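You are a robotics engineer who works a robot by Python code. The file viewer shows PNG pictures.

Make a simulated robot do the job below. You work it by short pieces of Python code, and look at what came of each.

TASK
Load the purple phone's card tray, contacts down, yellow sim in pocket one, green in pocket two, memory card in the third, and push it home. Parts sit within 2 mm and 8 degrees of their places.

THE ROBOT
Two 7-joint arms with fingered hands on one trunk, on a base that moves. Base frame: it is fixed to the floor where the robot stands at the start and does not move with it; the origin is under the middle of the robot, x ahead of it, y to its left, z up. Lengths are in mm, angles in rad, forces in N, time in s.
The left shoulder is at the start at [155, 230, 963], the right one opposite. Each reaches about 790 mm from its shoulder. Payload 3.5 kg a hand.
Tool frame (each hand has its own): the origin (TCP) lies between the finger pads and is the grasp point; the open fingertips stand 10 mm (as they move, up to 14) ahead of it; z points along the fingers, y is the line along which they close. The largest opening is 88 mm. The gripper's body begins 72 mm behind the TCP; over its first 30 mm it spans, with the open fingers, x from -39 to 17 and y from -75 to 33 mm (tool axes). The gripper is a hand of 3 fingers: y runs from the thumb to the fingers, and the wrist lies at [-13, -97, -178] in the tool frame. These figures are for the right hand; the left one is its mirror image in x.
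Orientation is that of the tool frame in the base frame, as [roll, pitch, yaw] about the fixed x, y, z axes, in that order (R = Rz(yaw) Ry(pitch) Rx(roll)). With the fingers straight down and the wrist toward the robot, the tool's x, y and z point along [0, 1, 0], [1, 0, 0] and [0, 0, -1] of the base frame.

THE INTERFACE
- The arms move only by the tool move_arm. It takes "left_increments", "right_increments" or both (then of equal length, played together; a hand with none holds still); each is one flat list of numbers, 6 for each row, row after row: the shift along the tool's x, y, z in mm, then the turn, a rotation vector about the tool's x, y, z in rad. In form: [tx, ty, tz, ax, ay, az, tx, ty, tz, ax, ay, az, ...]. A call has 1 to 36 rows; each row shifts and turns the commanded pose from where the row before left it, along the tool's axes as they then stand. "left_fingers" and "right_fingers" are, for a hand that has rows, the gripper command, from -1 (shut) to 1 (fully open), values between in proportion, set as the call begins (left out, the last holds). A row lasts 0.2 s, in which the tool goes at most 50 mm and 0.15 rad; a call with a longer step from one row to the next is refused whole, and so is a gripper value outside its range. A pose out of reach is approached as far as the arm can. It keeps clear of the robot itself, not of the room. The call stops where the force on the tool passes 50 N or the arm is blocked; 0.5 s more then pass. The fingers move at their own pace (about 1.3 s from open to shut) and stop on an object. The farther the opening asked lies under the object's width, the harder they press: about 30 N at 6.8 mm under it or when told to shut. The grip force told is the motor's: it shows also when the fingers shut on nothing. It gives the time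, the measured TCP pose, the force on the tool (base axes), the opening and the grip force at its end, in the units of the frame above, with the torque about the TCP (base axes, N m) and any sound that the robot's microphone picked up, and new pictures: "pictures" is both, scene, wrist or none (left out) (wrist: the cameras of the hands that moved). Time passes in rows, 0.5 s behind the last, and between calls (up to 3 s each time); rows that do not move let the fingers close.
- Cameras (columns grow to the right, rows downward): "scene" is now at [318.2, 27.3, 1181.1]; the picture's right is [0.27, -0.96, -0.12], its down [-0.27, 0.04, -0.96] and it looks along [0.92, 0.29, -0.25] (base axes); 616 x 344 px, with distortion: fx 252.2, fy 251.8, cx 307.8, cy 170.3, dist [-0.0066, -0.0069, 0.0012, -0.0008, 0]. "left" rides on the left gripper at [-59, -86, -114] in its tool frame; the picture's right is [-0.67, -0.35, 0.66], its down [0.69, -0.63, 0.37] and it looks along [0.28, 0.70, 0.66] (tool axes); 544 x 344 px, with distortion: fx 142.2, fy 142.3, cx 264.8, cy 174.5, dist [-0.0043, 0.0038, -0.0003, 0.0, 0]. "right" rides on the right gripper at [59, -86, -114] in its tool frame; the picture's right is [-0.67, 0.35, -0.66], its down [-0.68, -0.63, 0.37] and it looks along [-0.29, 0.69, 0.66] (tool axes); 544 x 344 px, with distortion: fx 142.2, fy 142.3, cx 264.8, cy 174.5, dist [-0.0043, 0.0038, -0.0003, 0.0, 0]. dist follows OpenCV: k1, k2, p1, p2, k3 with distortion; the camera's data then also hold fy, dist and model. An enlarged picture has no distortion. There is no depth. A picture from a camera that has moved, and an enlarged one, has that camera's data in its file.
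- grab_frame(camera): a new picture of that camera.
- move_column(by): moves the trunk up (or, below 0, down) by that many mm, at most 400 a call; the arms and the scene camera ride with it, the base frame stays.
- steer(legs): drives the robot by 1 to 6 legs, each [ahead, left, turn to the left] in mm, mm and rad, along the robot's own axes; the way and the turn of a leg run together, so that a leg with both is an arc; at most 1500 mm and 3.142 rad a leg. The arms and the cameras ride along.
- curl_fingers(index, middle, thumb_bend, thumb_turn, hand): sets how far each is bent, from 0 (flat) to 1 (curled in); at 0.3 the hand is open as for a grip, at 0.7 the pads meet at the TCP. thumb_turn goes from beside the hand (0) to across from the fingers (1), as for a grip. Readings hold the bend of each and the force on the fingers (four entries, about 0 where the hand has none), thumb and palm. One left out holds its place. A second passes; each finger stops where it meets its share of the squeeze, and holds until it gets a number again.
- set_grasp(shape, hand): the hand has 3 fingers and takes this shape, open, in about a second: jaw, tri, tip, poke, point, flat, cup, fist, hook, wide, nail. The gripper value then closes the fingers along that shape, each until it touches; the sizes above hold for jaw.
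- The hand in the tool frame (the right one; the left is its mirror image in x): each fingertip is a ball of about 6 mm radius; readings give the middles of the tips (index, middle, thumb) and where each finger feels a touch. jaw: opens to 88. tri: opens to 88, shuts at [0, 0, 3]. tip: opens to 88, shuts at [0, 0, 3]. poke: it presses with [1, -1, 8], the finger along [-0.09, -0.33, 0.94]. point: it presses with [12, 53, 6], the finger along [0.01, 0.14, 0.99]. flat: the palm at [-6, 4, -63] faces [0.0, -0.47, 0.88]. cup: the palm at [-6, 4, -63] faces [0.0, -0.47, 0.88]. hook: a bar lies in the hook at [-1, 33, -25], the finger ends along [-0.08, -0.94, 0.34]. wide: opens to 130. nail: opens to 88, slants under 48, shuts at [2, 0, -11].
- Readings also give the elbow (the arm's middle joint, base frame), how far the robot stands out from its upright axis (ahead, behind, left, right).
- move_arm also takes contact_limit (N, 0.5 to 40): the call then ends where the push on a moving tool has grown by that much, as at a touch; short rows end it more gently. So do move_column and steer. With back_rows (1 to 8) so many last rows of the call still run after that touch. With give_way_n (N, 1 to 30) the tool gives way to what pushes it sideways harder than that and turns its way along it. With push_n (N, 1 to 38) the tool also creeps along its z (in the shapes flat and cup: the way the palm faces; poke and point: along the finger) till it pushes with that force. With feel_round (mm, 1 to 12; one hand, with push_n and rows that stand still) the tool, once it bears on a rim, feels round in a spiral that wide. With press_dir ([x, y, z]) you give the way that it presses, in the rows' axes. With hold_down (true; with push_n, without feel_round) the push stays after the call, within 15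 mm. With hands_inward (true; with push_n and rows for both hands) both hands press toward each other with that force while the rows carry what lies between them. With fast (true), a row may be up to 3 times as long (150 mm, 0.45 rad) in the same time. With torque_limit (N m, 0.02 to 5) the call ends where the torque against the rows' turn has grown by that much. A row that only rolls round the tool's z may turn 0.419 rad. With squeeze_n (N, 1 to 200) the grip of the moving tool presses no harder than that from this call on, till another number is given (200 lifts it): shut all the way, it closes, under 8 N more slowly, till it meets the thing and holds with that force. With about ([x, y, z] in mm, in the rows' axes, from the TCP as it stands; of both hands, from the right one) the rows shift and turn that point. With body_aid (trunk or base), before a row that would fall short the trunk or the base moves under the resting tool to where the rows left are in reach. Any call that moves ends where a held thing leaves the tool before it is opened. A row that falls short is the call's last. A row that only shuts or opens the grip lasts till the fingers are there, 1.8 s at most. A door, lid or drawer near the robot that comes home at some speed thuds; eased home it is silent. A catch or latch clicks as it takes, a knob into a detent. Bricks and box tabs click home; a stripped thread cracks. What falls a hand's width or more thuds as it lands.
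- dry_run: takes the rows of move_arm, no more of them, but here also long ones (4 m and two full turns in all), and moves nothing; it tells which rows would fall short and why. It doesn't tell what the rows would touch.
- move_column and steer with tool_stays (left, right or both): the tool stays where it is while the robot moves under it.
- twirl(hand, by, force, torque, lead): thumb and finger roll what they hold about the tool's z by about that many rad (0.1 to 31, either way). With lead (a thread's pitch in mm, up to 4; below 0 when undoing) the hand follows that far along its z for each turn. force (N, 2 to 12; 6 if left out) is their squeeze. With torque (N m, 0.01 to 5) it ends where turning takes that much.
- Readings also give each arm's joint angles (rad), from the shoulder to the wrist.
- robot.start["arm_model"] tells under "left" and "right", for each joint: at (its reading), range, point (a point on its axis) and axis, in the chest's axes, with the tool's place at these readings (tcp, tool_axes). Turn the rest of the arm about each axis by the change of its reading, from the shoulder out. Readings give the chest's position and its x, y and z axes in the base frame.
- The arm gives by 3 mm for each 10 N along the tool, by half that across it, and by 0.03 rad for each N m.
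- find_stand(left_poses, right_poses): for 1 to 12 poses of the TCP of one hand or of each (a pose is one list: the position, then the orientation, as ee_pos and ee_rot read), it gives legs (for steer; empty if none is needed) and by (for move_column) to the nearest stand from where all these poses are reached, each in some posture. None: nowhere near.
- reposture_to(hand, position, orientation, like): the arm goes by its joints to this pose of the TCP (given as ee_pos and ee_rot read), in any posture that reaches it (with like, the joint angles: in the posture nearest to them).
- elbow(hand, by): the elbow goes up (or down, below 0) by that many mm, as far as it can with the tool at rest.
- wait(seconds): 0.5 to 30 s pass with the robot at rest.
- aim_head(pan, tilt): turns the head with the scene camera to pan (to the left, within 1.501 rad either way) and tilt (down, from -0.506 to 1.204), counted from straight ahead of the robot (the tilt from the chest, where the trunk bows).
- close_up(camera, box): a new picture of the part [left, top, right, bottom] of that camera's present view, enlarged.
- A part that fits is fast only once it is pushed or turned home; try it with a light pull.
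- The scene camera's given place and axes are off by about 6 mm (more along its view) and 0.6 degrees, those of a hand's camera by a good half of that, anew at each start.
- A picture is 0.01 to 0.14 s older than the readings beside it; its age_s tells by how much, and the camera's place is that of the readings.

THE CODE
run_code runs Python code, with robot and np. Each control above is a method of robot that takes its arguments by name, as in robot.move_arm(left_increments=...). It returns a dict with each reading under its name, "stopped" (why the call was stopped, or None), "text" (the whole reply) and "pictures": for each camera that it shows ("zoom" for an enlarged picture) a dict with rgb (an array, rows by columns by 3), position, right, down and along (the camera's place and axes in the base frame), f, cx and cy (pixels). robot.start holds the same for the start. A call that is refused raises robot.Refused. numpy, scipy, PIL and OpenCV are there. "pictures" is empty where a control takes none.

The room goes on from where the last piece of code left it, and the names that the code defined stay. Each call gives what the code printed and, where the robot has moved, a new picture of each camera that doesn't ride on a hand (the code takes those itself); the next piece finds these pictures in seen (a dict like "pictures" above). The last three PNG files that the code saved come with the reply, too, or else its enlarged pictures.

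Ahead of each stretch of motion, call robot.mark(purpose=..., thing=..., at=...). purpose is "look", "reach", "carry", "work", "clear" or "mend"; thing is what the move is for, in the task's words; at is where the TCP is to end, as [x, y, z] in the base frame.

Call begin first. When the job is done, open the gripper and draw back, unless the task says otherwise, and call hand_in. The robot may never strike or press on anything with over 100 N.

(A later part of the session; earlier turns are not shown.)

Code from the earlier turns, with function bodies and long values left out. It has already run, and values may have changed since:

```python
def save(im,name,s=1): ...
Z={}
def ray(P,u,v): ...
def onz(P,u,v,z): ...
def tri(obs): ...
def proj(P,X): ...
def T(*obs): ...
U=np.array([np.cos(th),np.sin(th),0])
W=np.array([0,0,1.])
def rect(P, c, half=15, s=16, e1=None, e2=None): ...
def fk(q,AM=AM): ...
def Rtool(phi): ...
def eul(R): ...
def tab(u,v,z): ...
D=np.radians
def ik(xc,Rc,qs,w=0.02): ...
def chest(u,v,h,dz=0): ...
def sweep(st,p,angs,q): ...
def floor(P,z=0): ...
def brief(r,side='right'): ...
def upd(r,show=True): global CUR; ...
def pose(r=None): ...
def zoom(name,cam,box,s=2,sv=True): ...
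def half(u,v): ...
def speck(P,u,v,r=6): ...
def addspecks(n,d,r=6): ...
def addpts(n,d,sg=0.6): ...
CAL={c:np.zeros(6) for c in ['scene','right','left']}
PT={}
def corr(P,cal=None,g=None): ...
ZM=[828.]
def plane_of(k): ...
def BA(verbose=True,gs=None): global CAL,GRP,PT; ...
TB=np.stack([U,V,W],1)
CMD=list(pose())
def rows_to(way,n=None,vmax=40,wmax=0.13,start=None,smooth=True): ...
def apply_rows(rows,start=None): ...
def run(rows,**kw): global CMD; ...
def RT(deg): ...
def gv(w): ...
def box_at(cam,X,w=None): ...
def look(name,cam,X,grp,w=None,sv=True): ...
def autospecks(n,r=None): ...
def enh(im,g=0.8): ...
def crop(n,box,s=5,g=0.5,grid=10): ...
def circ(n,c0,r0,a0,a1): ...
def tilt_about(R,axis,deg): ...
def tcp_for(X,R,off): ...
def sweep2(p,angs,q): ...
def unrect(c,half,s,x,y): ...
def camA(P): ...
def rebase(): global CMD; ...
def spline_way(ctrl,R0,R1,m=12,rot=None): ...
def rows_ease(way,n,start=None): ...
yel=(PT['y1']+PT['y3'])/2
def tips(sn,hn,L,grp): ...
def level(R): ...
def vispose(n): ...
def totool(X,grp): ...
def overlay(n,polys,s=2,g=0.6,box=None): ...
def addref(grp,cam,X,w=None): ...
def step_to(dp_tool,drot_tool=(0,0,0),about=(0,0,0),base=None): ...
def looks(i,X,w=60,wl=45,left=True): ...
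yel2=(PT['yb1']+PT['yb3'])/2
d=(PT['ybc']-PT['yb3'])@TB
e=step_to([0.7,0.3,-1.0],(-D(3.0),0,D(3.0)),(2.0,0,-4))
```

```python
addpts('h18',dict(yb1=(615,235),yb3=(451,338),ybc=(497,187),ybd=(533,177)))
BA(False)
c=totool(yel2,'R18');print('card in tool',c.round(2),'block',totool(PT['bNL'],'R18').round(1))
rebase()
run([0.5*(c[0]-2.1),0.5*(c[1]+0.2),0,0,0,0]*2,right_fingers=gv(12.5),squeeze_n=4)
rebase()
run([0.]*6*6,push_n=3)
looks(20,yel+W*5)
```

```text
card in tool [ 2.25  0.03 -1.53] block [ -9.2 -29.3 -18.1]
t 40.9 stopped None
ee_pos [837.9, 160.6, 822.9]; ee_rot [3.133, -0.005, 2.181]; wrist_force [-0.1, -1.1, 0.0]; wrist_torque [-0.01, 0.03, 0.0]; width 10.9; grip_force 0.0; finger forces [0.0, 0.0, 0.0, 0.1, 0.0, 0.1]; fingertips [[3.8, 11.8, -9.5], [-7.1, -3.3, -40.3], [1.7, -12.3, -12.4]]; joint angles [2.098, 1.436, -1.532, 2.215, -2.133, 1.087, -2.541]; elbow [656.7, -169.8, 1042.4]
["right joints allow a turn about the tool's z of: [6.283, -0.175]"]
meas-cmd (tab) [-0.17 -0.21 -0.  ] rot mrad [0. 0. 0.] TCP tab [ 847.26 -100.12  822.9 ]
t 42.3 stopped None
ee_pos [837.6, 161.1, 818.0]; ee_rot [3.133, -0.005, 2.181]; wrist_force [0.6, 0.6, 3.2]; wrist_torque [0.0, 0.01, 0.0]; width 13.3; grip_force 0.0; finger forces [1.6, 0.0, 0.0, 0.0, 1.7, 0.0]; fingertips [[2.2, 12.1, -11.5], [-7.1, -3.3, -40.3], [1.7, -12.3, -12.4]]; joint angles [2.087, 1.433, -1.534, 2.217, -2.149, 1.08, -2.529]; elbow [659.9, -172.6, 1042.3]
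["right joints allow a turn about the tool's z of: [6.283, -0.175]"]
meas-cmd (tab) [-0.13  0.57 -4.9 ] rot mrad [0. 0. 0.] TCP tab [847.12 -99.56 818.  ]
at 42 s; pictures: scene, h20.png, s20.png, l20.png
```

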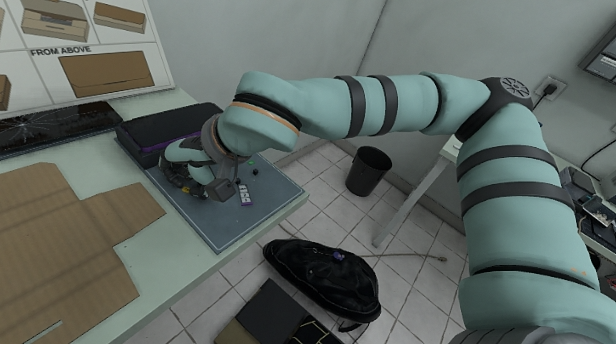

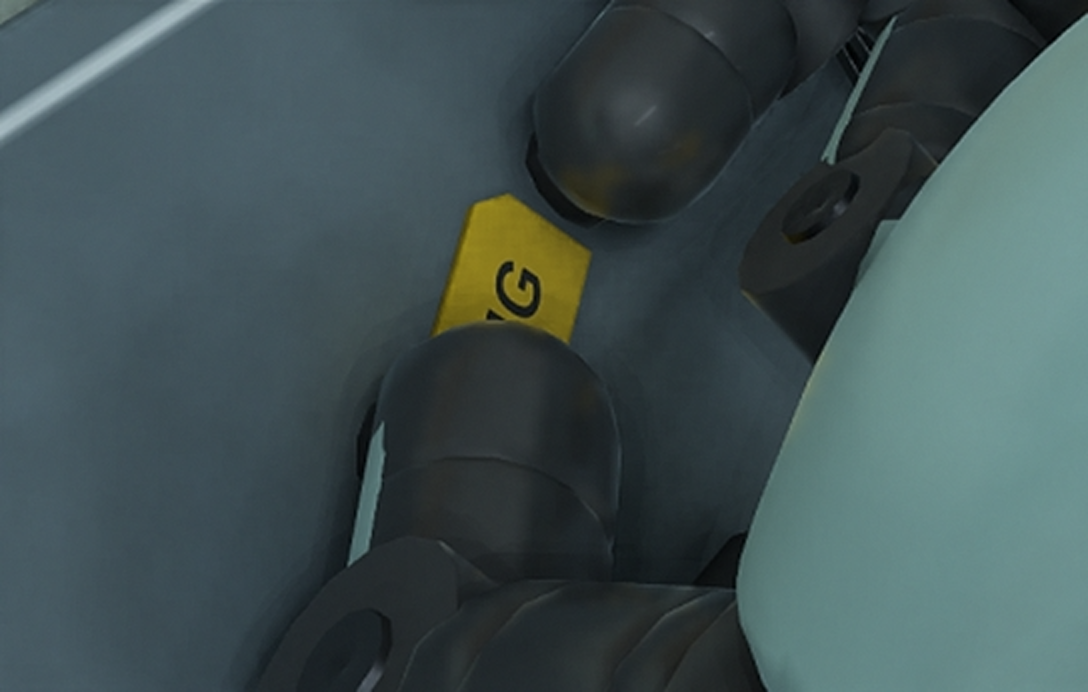

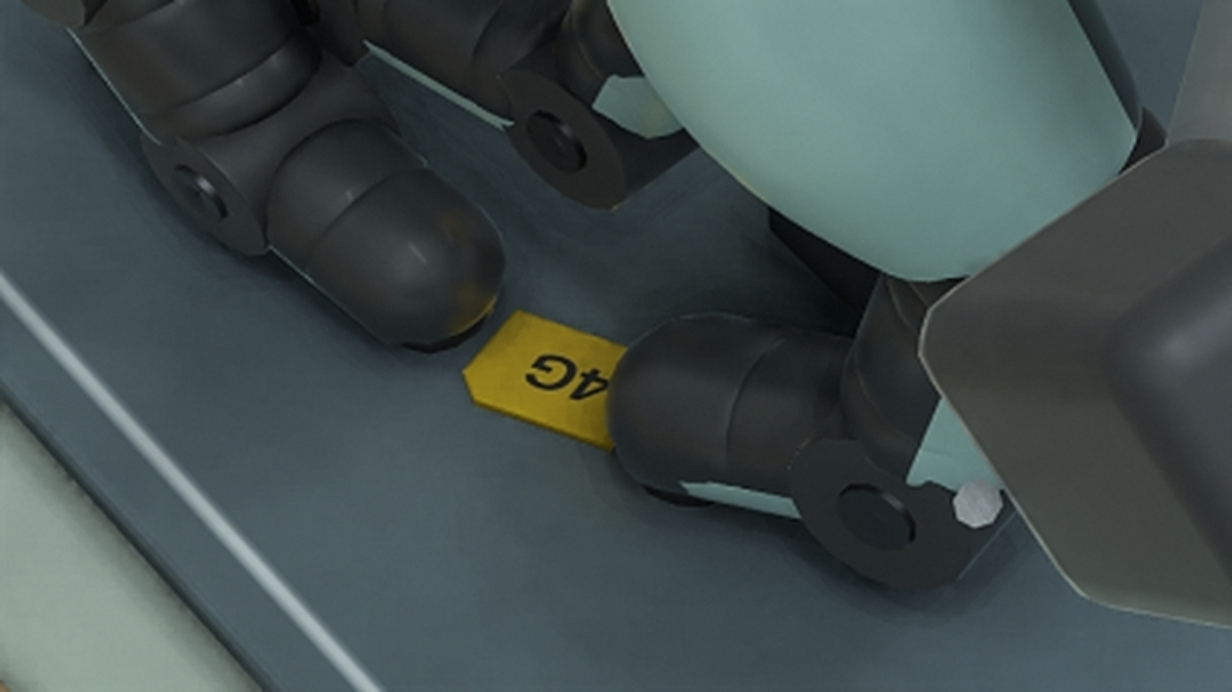

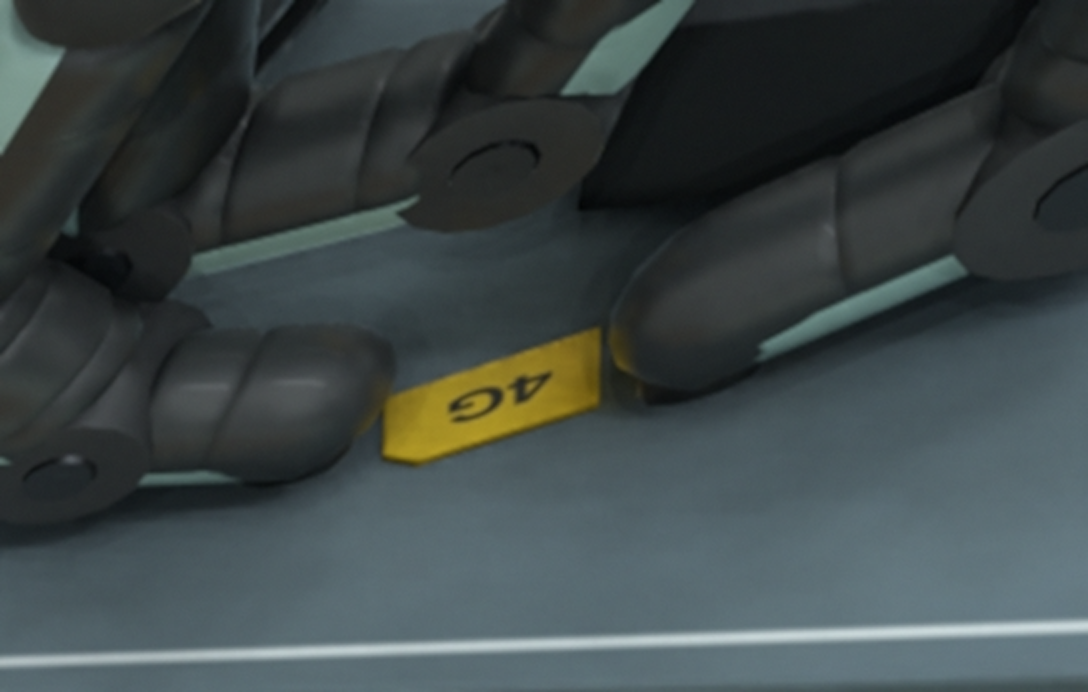

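```python
rebase()
run([0.]*6*4,right_fingers=gv(5.5),squeeze_n=3)
looks(21,yel+W*5)
```

```text
t 43.3 stopped None
ee_pos [837.6, 161.0, 817.6]; ee_rot [3.133, -0.005, 2.181]; wrist_force [0.1, 0.6, 2.2]; wrist_torque [0.01, 0.01, -0.01]; width 10.9; grip_force 3.2; finger forces [1.5, 0.0, 0.0, 0.0, 2.5, 0.0]; fingertips [[3.0, 11.0, -11.1], [-6.5, -2.5, -43.9], [2.0, -10.3, -11.9]]; joint angles [2.087, 1.433, -1.534, 2.217, -2.149, 1.08, -2.529]; elbow [659.9, -172.6, 1042.3]
["right joints allow a turn about the tool's z of: [6.283, -0.175]"]
meas-cmd (tab) [-0.03 -0.1  -0.4 ] rot mrad [0. 0. 0.] TCP tab [847.09 -99.65 817.6 ]
at 43 s; pictures: scene, h21.png, s21.png, l21.png
```

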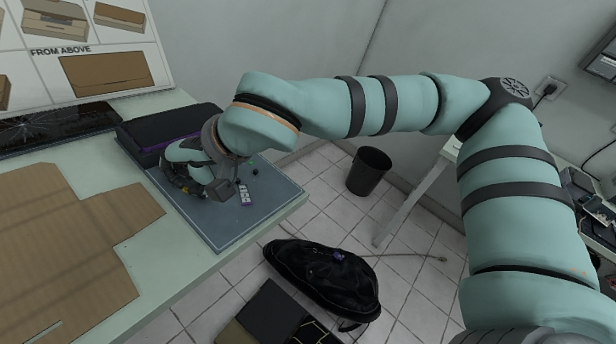

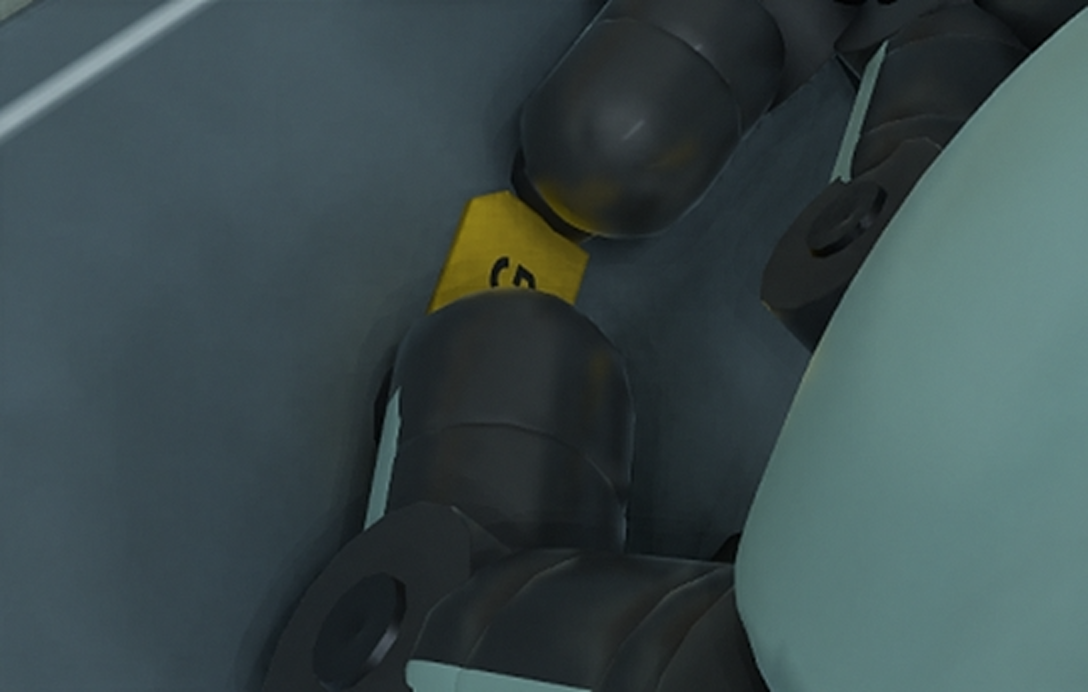

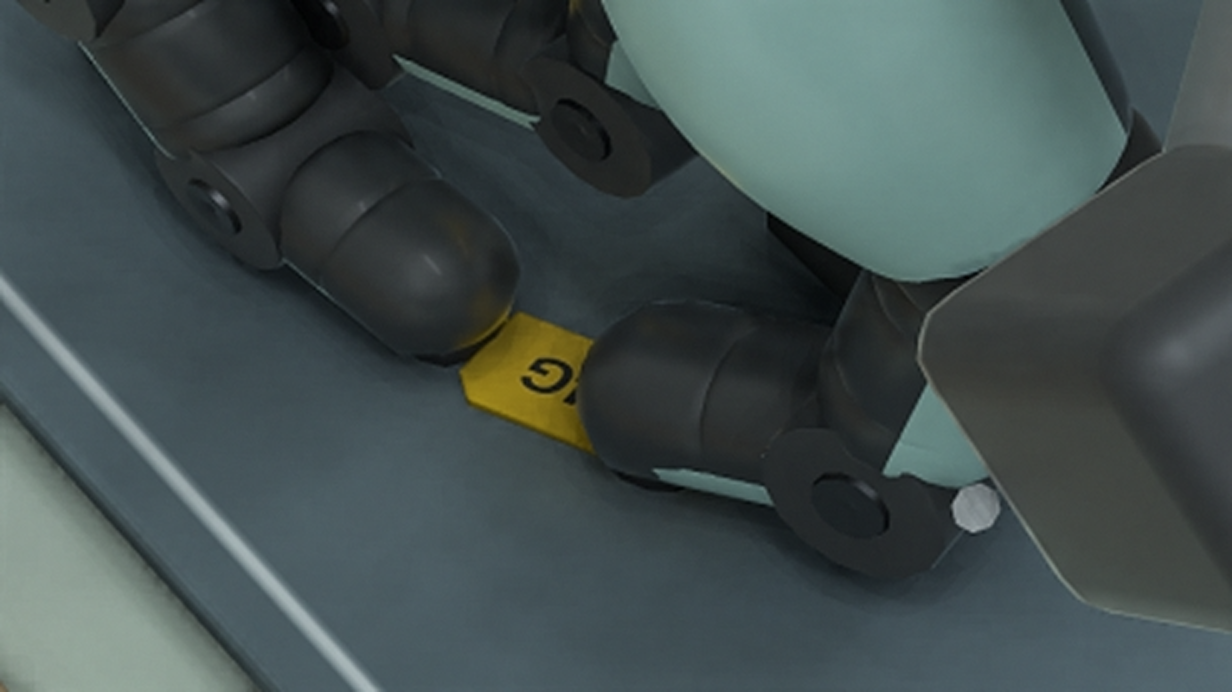

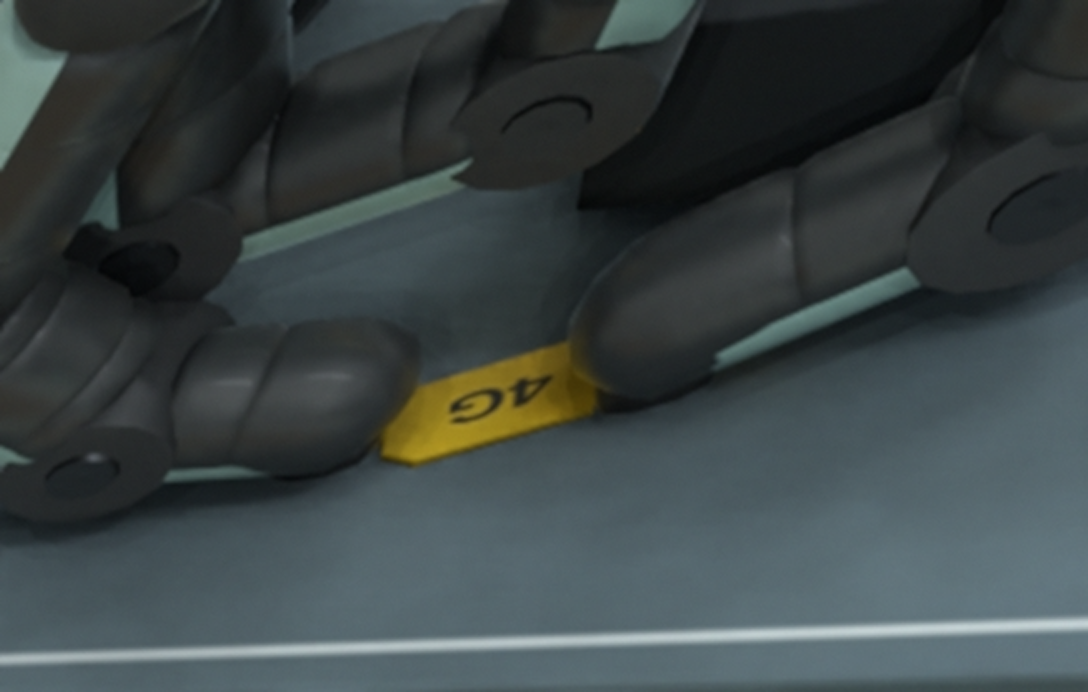

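```python
rebase()
robot.mark(purpose='carry',thing='yellow sim',at=[float(a) for a in CMD[0]+W*8])
run([0,0,-0.6,0,0,0]*6+[0,0,-1.5,0,0,0]*3)
looks(22,yel+W*8)
```

```text
t 44.7 stopped stopped in row 5 (right hand): the held thing left the tool; the commanded pose is now the measured one
ee_pos [836.4, 161.0, 818.9]; ee_rot [3.133, -0.005, 2.181]; wrist_force [0.1, -0.2, 0.2]; wrist_torque [-0.02, 0.03, 0.0]; width 7.4; grip_force 2.6; finger forces [0.1, 0.0, 0.0, 0.1, 0.1, 0.1]; fingertips [[2.4, 9.8, -10.5], [-6.4, -2.8, -41.7], [2.8, -9.8, -12.2]]; joint angles [2.093, 1.435, -1.532, 2.217, -2.142, 1.086, -2.536]; elbow [657.1, -170.6, 1040.1]
["right joints allow a turn about the tool's z of: [6.283, -0.175]", 'stopped in row 5 (right hand): the held thing left the tool; the commanded pose is now the measured one']
meas-cmd (tab) [-1.09  0.42 -6.8 ] rot mrad [0. 0. 0.] TCP tab [845.95 -99.29 818.9 ]
at 45 s; pictures: scene, h22.png, s22.png, l22.png
```

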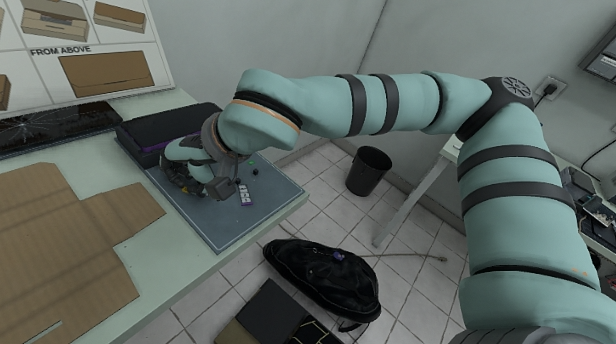

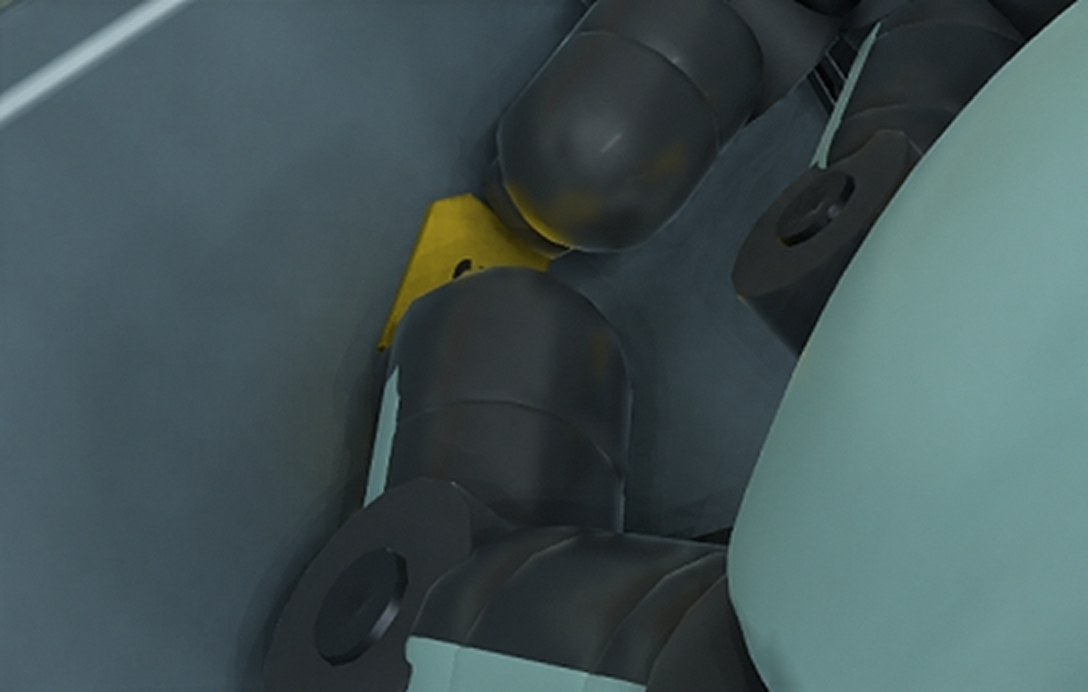

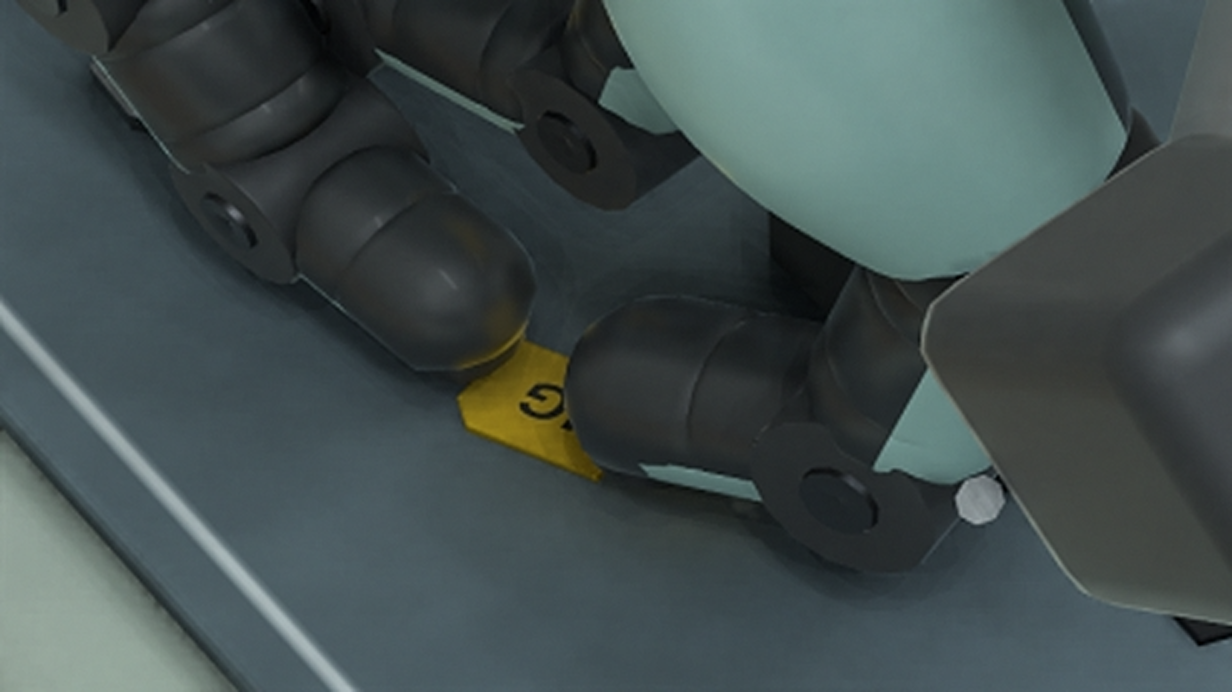

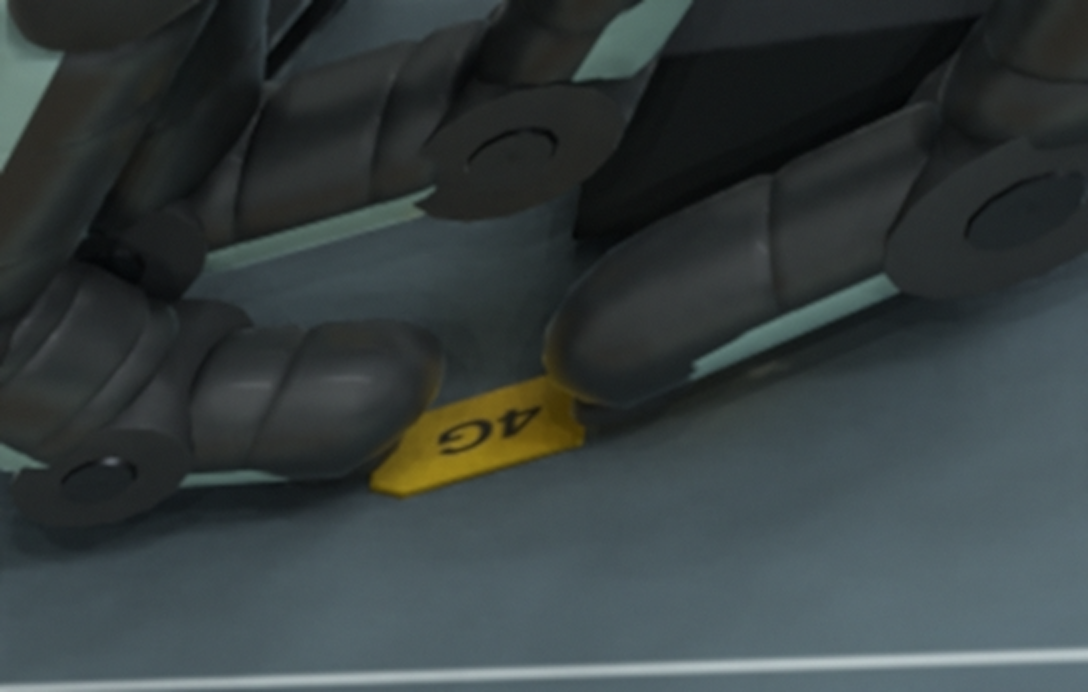

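```python
look('m1','scene',tab(745,-80,821),'S22',w=70);look('m2','scene',tab(800,-50,821),'S22',w=160);look('m3','right',tab(745,-80,821),'R22',w=110);
addref('S22','scene',tab(800,-180,823));addref('R22','right',tab(800,-150,823));addref('R22','right',tab(770,-130,823))
for n in ['m1','m2','m3']: autospecks(n);save(Z[n]['rgb'],n+'.png',2)
```

```text
ref108 [('spE', np.float64(0.3), np.float64(0.2)), ('spG', np.float64(0.2), np.float64(0.2))]
ref109 [('spC', np.float64(1.5), np.float64(-4.1))]
ref110 [('spF', np.float64(2.6), np.float64(-6.8))]
m1 []
m2 [('spF', np.float64(-0.2), np.float64(0.1))]
m3 []
at 45 s; pictures: m1.png, m2.png, m3.png
```

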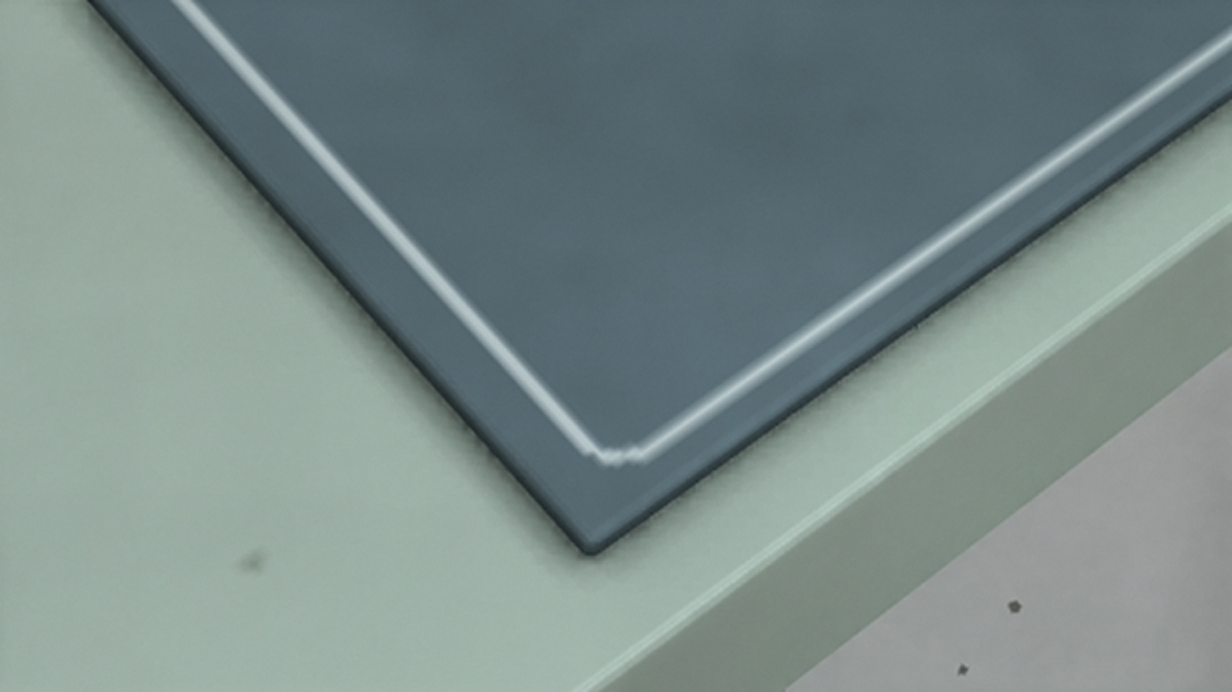

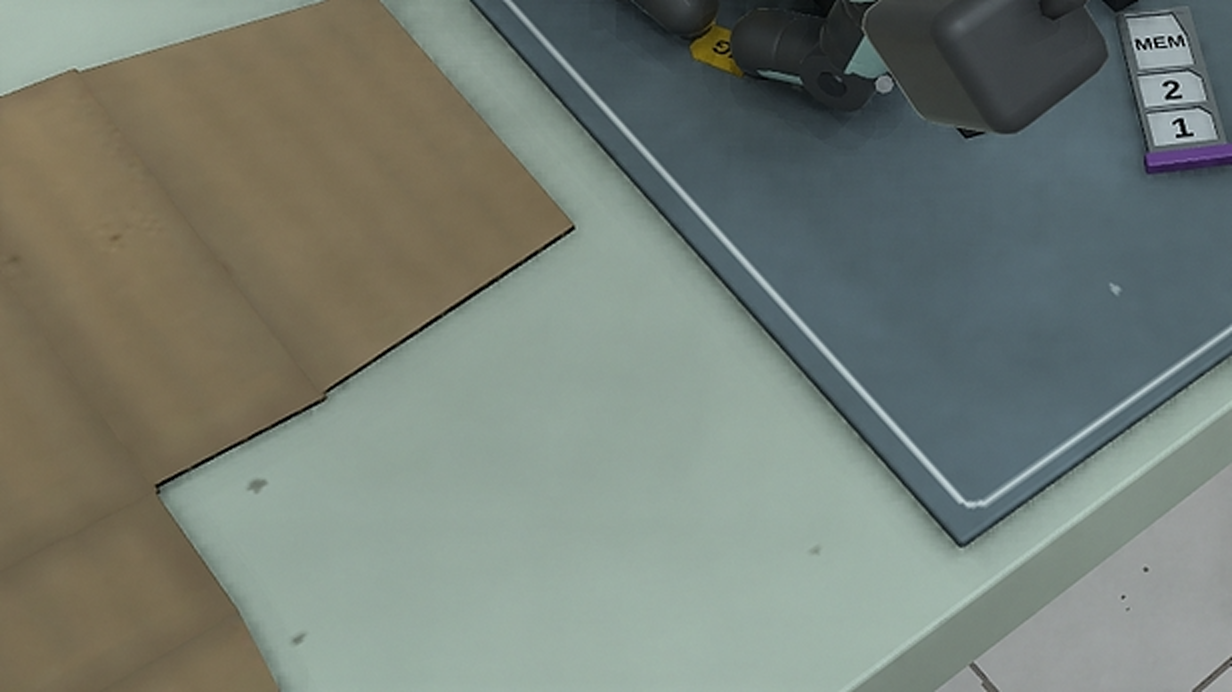

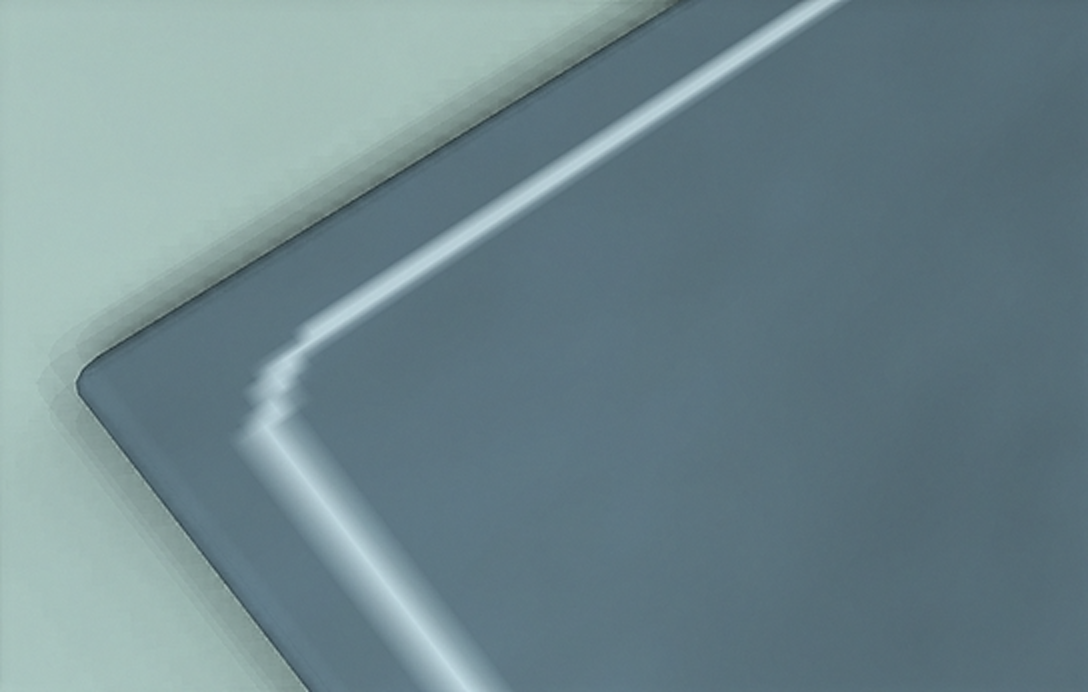

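```python
BA(False)
t1=onz(corr(Z['m1']),*half(251,562),820);t2=onz(corr(Z['m2']),*half(257,486),820);print(t1@TB,t2@TB)
look('m4','right',t1,'R22',w=90);look('m5','right',t2,'R22',w=90);look('m6','left',t1,'L22',w=80)
for nm,uv in dict(corner=(590,545),edge=(97,0),near=(1232,98)).items(): print(nm,(onz(corr(Z['m1']),*half(*uv),821.3)@TB).round(1))
for nm,uv in dict(cart=(574,227),cart2=(382,0),edge=(476,0),tab=(1000,575)).items(): print(nm,(onz(corr(Z['m2']),*half(*uv),820.5)@TB).round(1))
```

```text
[747.81697418 -51.83953064 820.        ] [810.83294706   1.83202957 820.        ]
corner [733.1 -69.1 821.3]
edge [793.8 -69.  821.3]
near [ 731.9 -128.9  821.3]
cart [827.  -56.5 820.5]
cart2 [894.5 -57.4 820.5]
edge [885.5 -70.  820.5]
tab [724.8 -70.5 820.5]
at 45 s; pictures: m4.png, m5.png, m6.png
```

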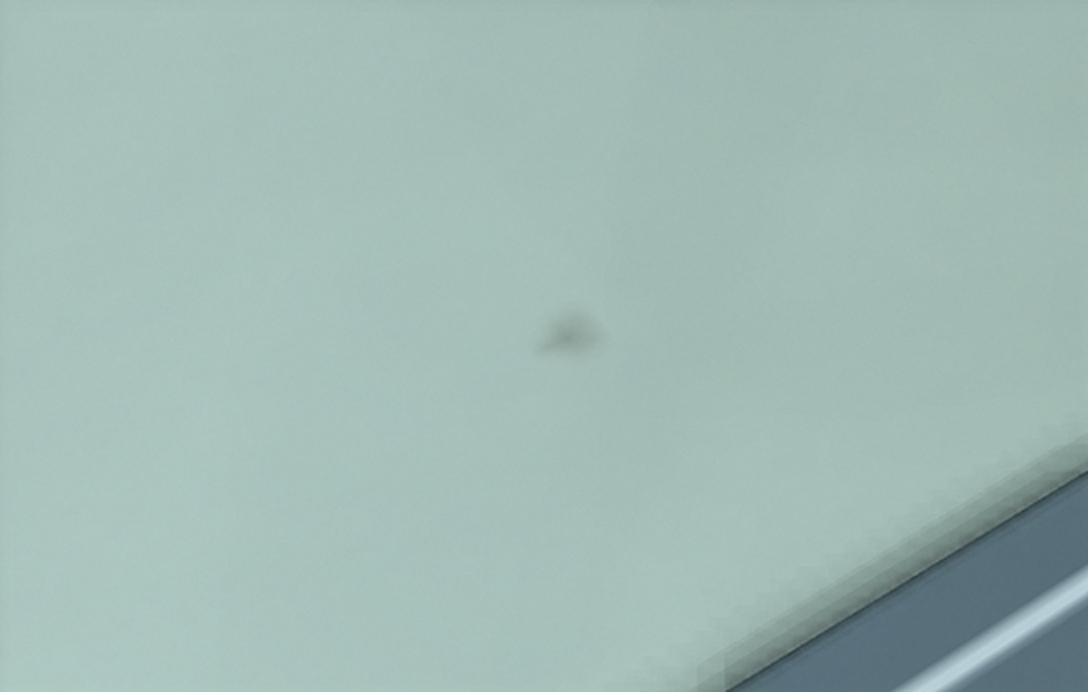

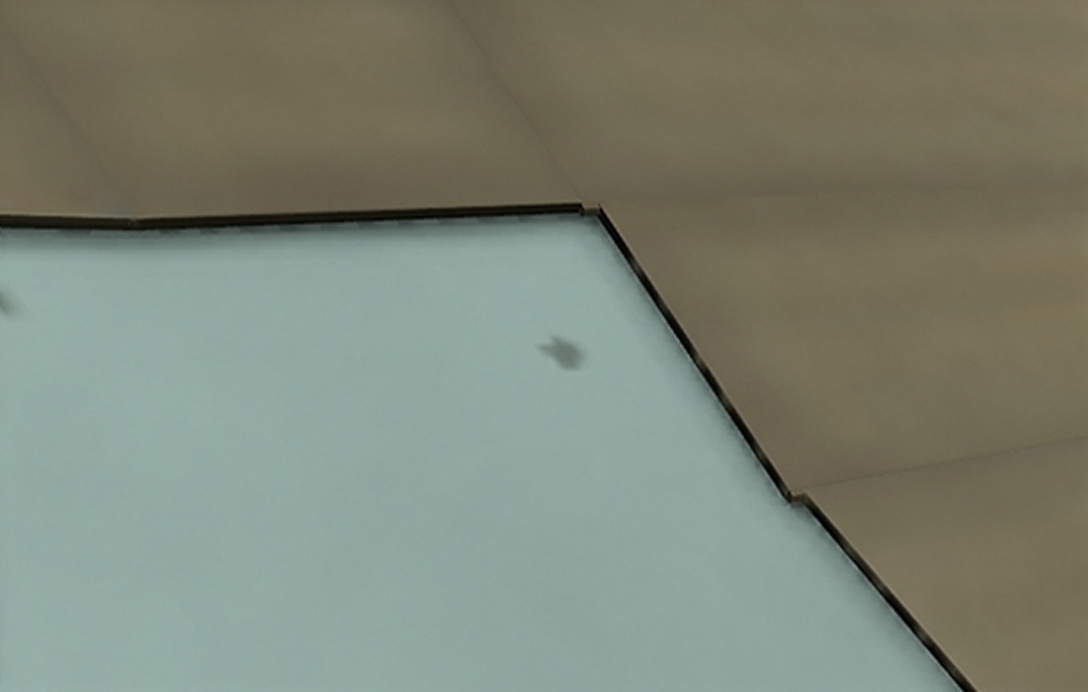

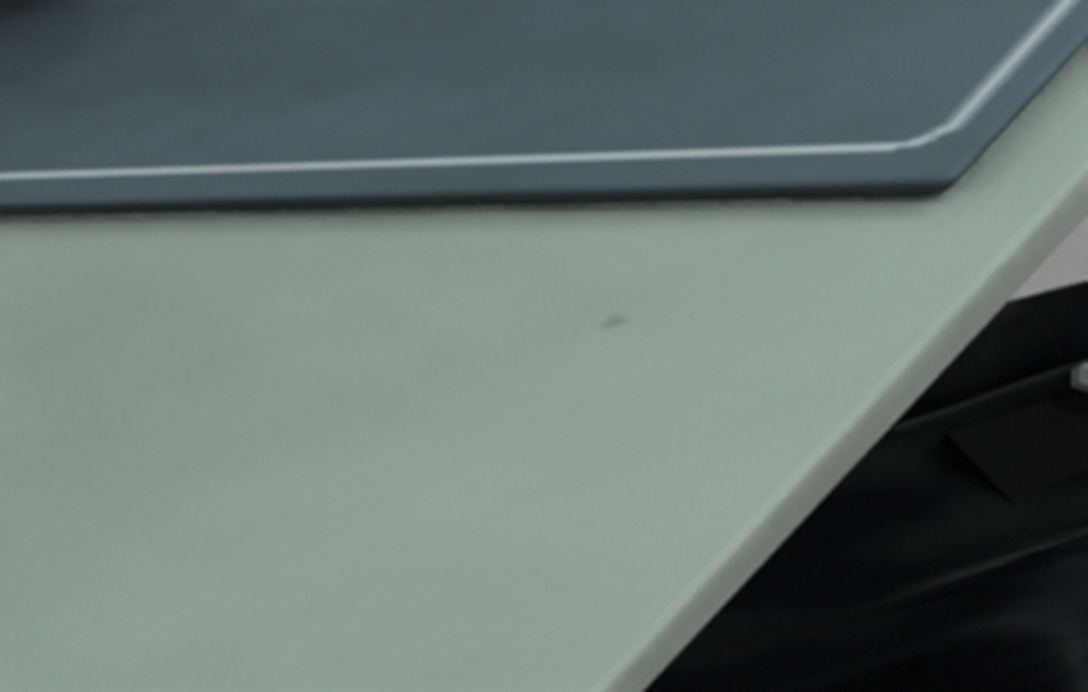

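```python
addpts('m1',dict(tb1=(252,563)));addpts('m4',dict(tb1=(570,336)));addpts('m6',dict(tb1=(614,321)),1.0)
addpts('m2',dict(tb2=(258,486),tb1=(815,550),ctn=(157,486)));addpts('m5',dict(tb2=(564,353),ctn=(601,205)))
BA(False);print(ZM,[(k,(PT[k]@TB).round(2)) for k in ['tb1','tb2','ctn']])
print('rest',{k:CAL[k].round(4) for k in CAL})
for n,(a,b) in dict(h21=((431,310),(471,198)),h22=((383,346),(435,200))).items():
    Q=corr(Z[n]);p,R=vispose(n);A=onz(Q,*half(*a),ZM[0]+.75);B=onz(Q,*half(*b),ZM[0]+.75);d=(B-A)@R;print(n,np.degrees(np.arctan2(d[0],d[1])),((A-p)@R).round(2),((B-p)@R).round(2))
```

```text
[np.float64(822.0240875176214)] [('tb1', array([748.36, -52.24, 818.78])), ('tb2', array([811.81,   1.55, 818.58])), ('ctn', array([819.8 ,  11.67, 820.11]))]
rest {'scene': array([-2.9722,  2.6373, -0.5885,  0.0136, -0.0109,  0.0003]), 'right': array([ 0.145 ,  2.3776,  0.258 , -0.0079,  0.0014,  0.0005]), 'left': array([-2.268 ,  2.1288,  2.2522,  0.0014, -0.0033,  0.0044])}
h21 7.082329845290325 [ 5.67 -3.96 -5.74] [ 6.66  4.   -5.67]
h22 7.547485651637221 [ 5.78 -6.44 -3.87] [ 7.13  3.81 -3.79]
at 45 s; pictures: none, as the robot has not moved
```

```python
rebase()
robot.mark(purpose='mend',thing='yellow sim',at=[float(a) for a in CMD[0]])
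run([0.1,0,-0.3,0,0,0]*2+[0.]*6,right_fingers=gv(13),squeeze_n=4)
rebase()
run([0.]*6*4,push_n=3)
rebase()
run([0.]*6*4,right_fingers=gv(5.5),squeeze_n=2.5)
looks(23,yel2+W*3)
```

```text
t 45.7 stopped None
ee_pos [836.4, 161.0, 818.8]; ee_rot [3.133, -0.005, 2.181]; wrist_force [0.1, -0.1, -0.9]; wrist_torque [0.01, 0.0, -0.03]; width 12.4; grip_force 0.1; finger forces [0.1, 0.0, 0.0, 0.1, 0.1, 0.0]; fingertips [[1.7, 12.8, -10.1], [-7.1, -3.2, -39.5], [1.8, -13.8, -10.8]]; joint angles [2.093, 1.435, -1.532, 2.217, -2.142, 1.086, -2.536]; elbow [657.1, -170.6, 1040.1]
["right joints allow a turn about the tool's z of: [6.283, -0.175]"]
meas-cmd (tab) [ 0.06 -0.19 -0.7 ] rot mrad [0. 0. 0.] TCP tab [845.95 -99.29 818.8 ]
t 46.7 stopped None
ee_pos [837.3, 162.2, 818.7]; ee_rot [3.131, -0.005, 2.181]; wrist_force [0.9, 0.4, 3.5]; wrist_torque [0.01, 0.0, 0.0]; width 12.6; grip_force 0.1; finger forces [2.1, 0.0, 0.0, 0.0, 1.5, 0.0]; fingertips [[1.5, 12.9, -10.7], [-7.1, -3.2, -39.5], [1.8, -13.8, -10.8]]; joint angles [2.087, 1.429, -1.532, 2.213, -2.147, 1.082, -2.531]; elbow [657.0, -171.5, 1039.2]
["right joints allow a turn about the tool's z of: [6.283, -0.175]"]
meas-cmd (tab) [ 1.22  0.87 -0.1 ] rot mrad [ 0.6 -1.9 -0. ] TCP tab [847.17 -98.42 818.7 ]
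t 47.8 stopped None
ee_pos [838.6, 161.0, 817.6]; ee_rot [3.133, -0.005, 2.181]; wrist_force [-0.6, -0.4, 1.8]; wrist_torque [0.01, 0.01, 0.01]; width 10.4; grip_force 2.3; finger forces [0.8, 0.1, 0.0, 0.0, 1.7, 0.0]; fingertips [[2.8, 9.8, -10.9], [-7.1, -3.1, -43.7], [2.2, -10.1, -11.5]]; joint angles [2.087, 1.429, -1.532, 2.215, -2.149, 1.082, -2.531]; elbow [657.0, -171.5, 1039.2]
["right joints allow a turn about the tool's z of: [6.283, -0.175]"]
meas-cmd (tab) [ 0.88 -1.54 -1.1 ] rot mrad [-0.6  1.9  0. ] TCP tab [848.05 -99.95 817.6 ]
at 48 s; pictures: scene, h23.png, s23.png, l23.png
```

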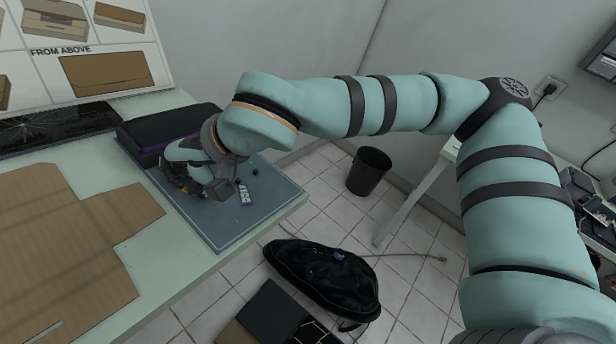

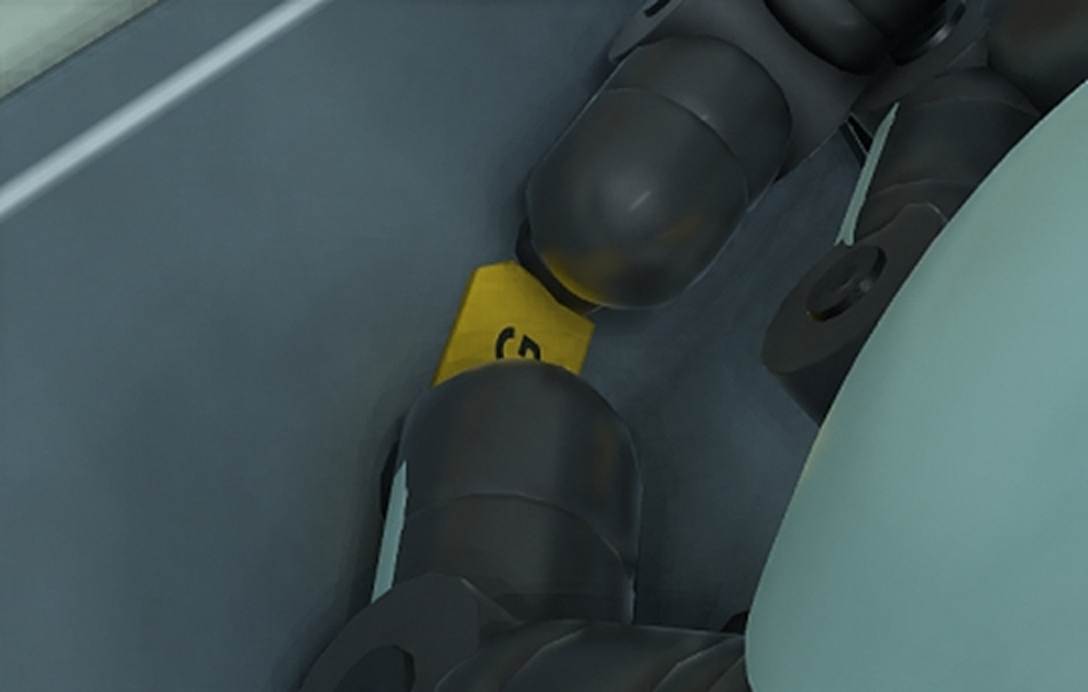

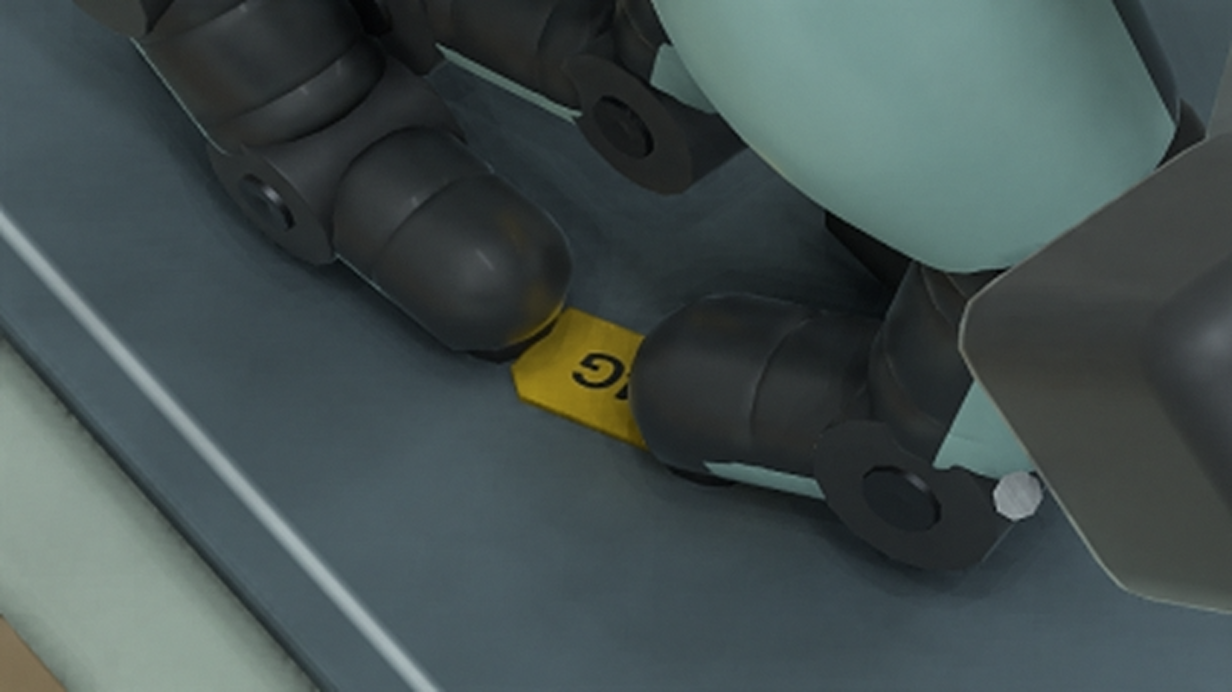

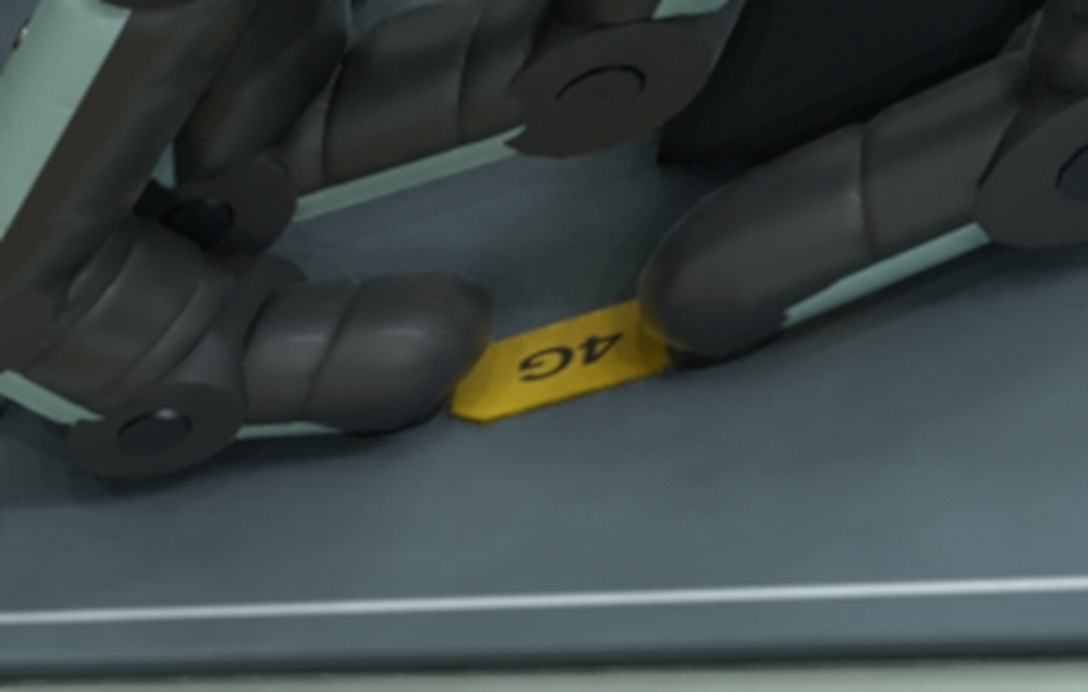

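```python
rebase()
PC=[2.4,0,-4.5]
robot.mark(purpose='carry',thing='yellow sim',at=[float(a) for a in CMD[0]-U*20])
rows=[]
for i in range(8): rows+=[0.25,-2.5 if i else -1.2,0,0,0,float(D(2.0))]
run(rows,push_n=3,about=PC)
def pc():
    p,R=pose();return p+R@np.array(PC)
looks(24,pc()+W*3)
```

```text
t 49.6 stopped stopped in row 7 (right hand): the held thing left the tool; the commanded pose is now the measured one
ee_pos [827.5, 156.9, 817.4]; ee_rot [3.128, -0.007, 2.007]; wrist_force [0.4, -0.3, 2.4]; wrist_torque [0.06, 0.01, 0.01]; width 9.4; grip_force 2.7; finger forces [1.0, 0.0, 0.1, 0.0, 0.0, 0.0]; fingertips [[2.4, 10.4, -12.0], [-7.1, -3.6, -44.4], [1.9, -8.5, -11.3]]; joint angles [2.103, 1.428, -1.532, 2.29, -2.299, 1.227, -2.313]; elbow [660.4, -169.1, 1041.0]
["right joints allow a turn about the tool's z of: [6.109, -0.349]", 'stopped in row 7 (right hand): the held thing left the tool; the commanded pose is now the measured one']
meas-cmd (tab) [ 6.91  0.69 -0.07] rot mrad [  0.3  -6.7 105.2] TCP tab [ 836.23 -100.51  817.4 ]
at 50 s; pictures: scene, h24.png, s24.png, l24.png
```

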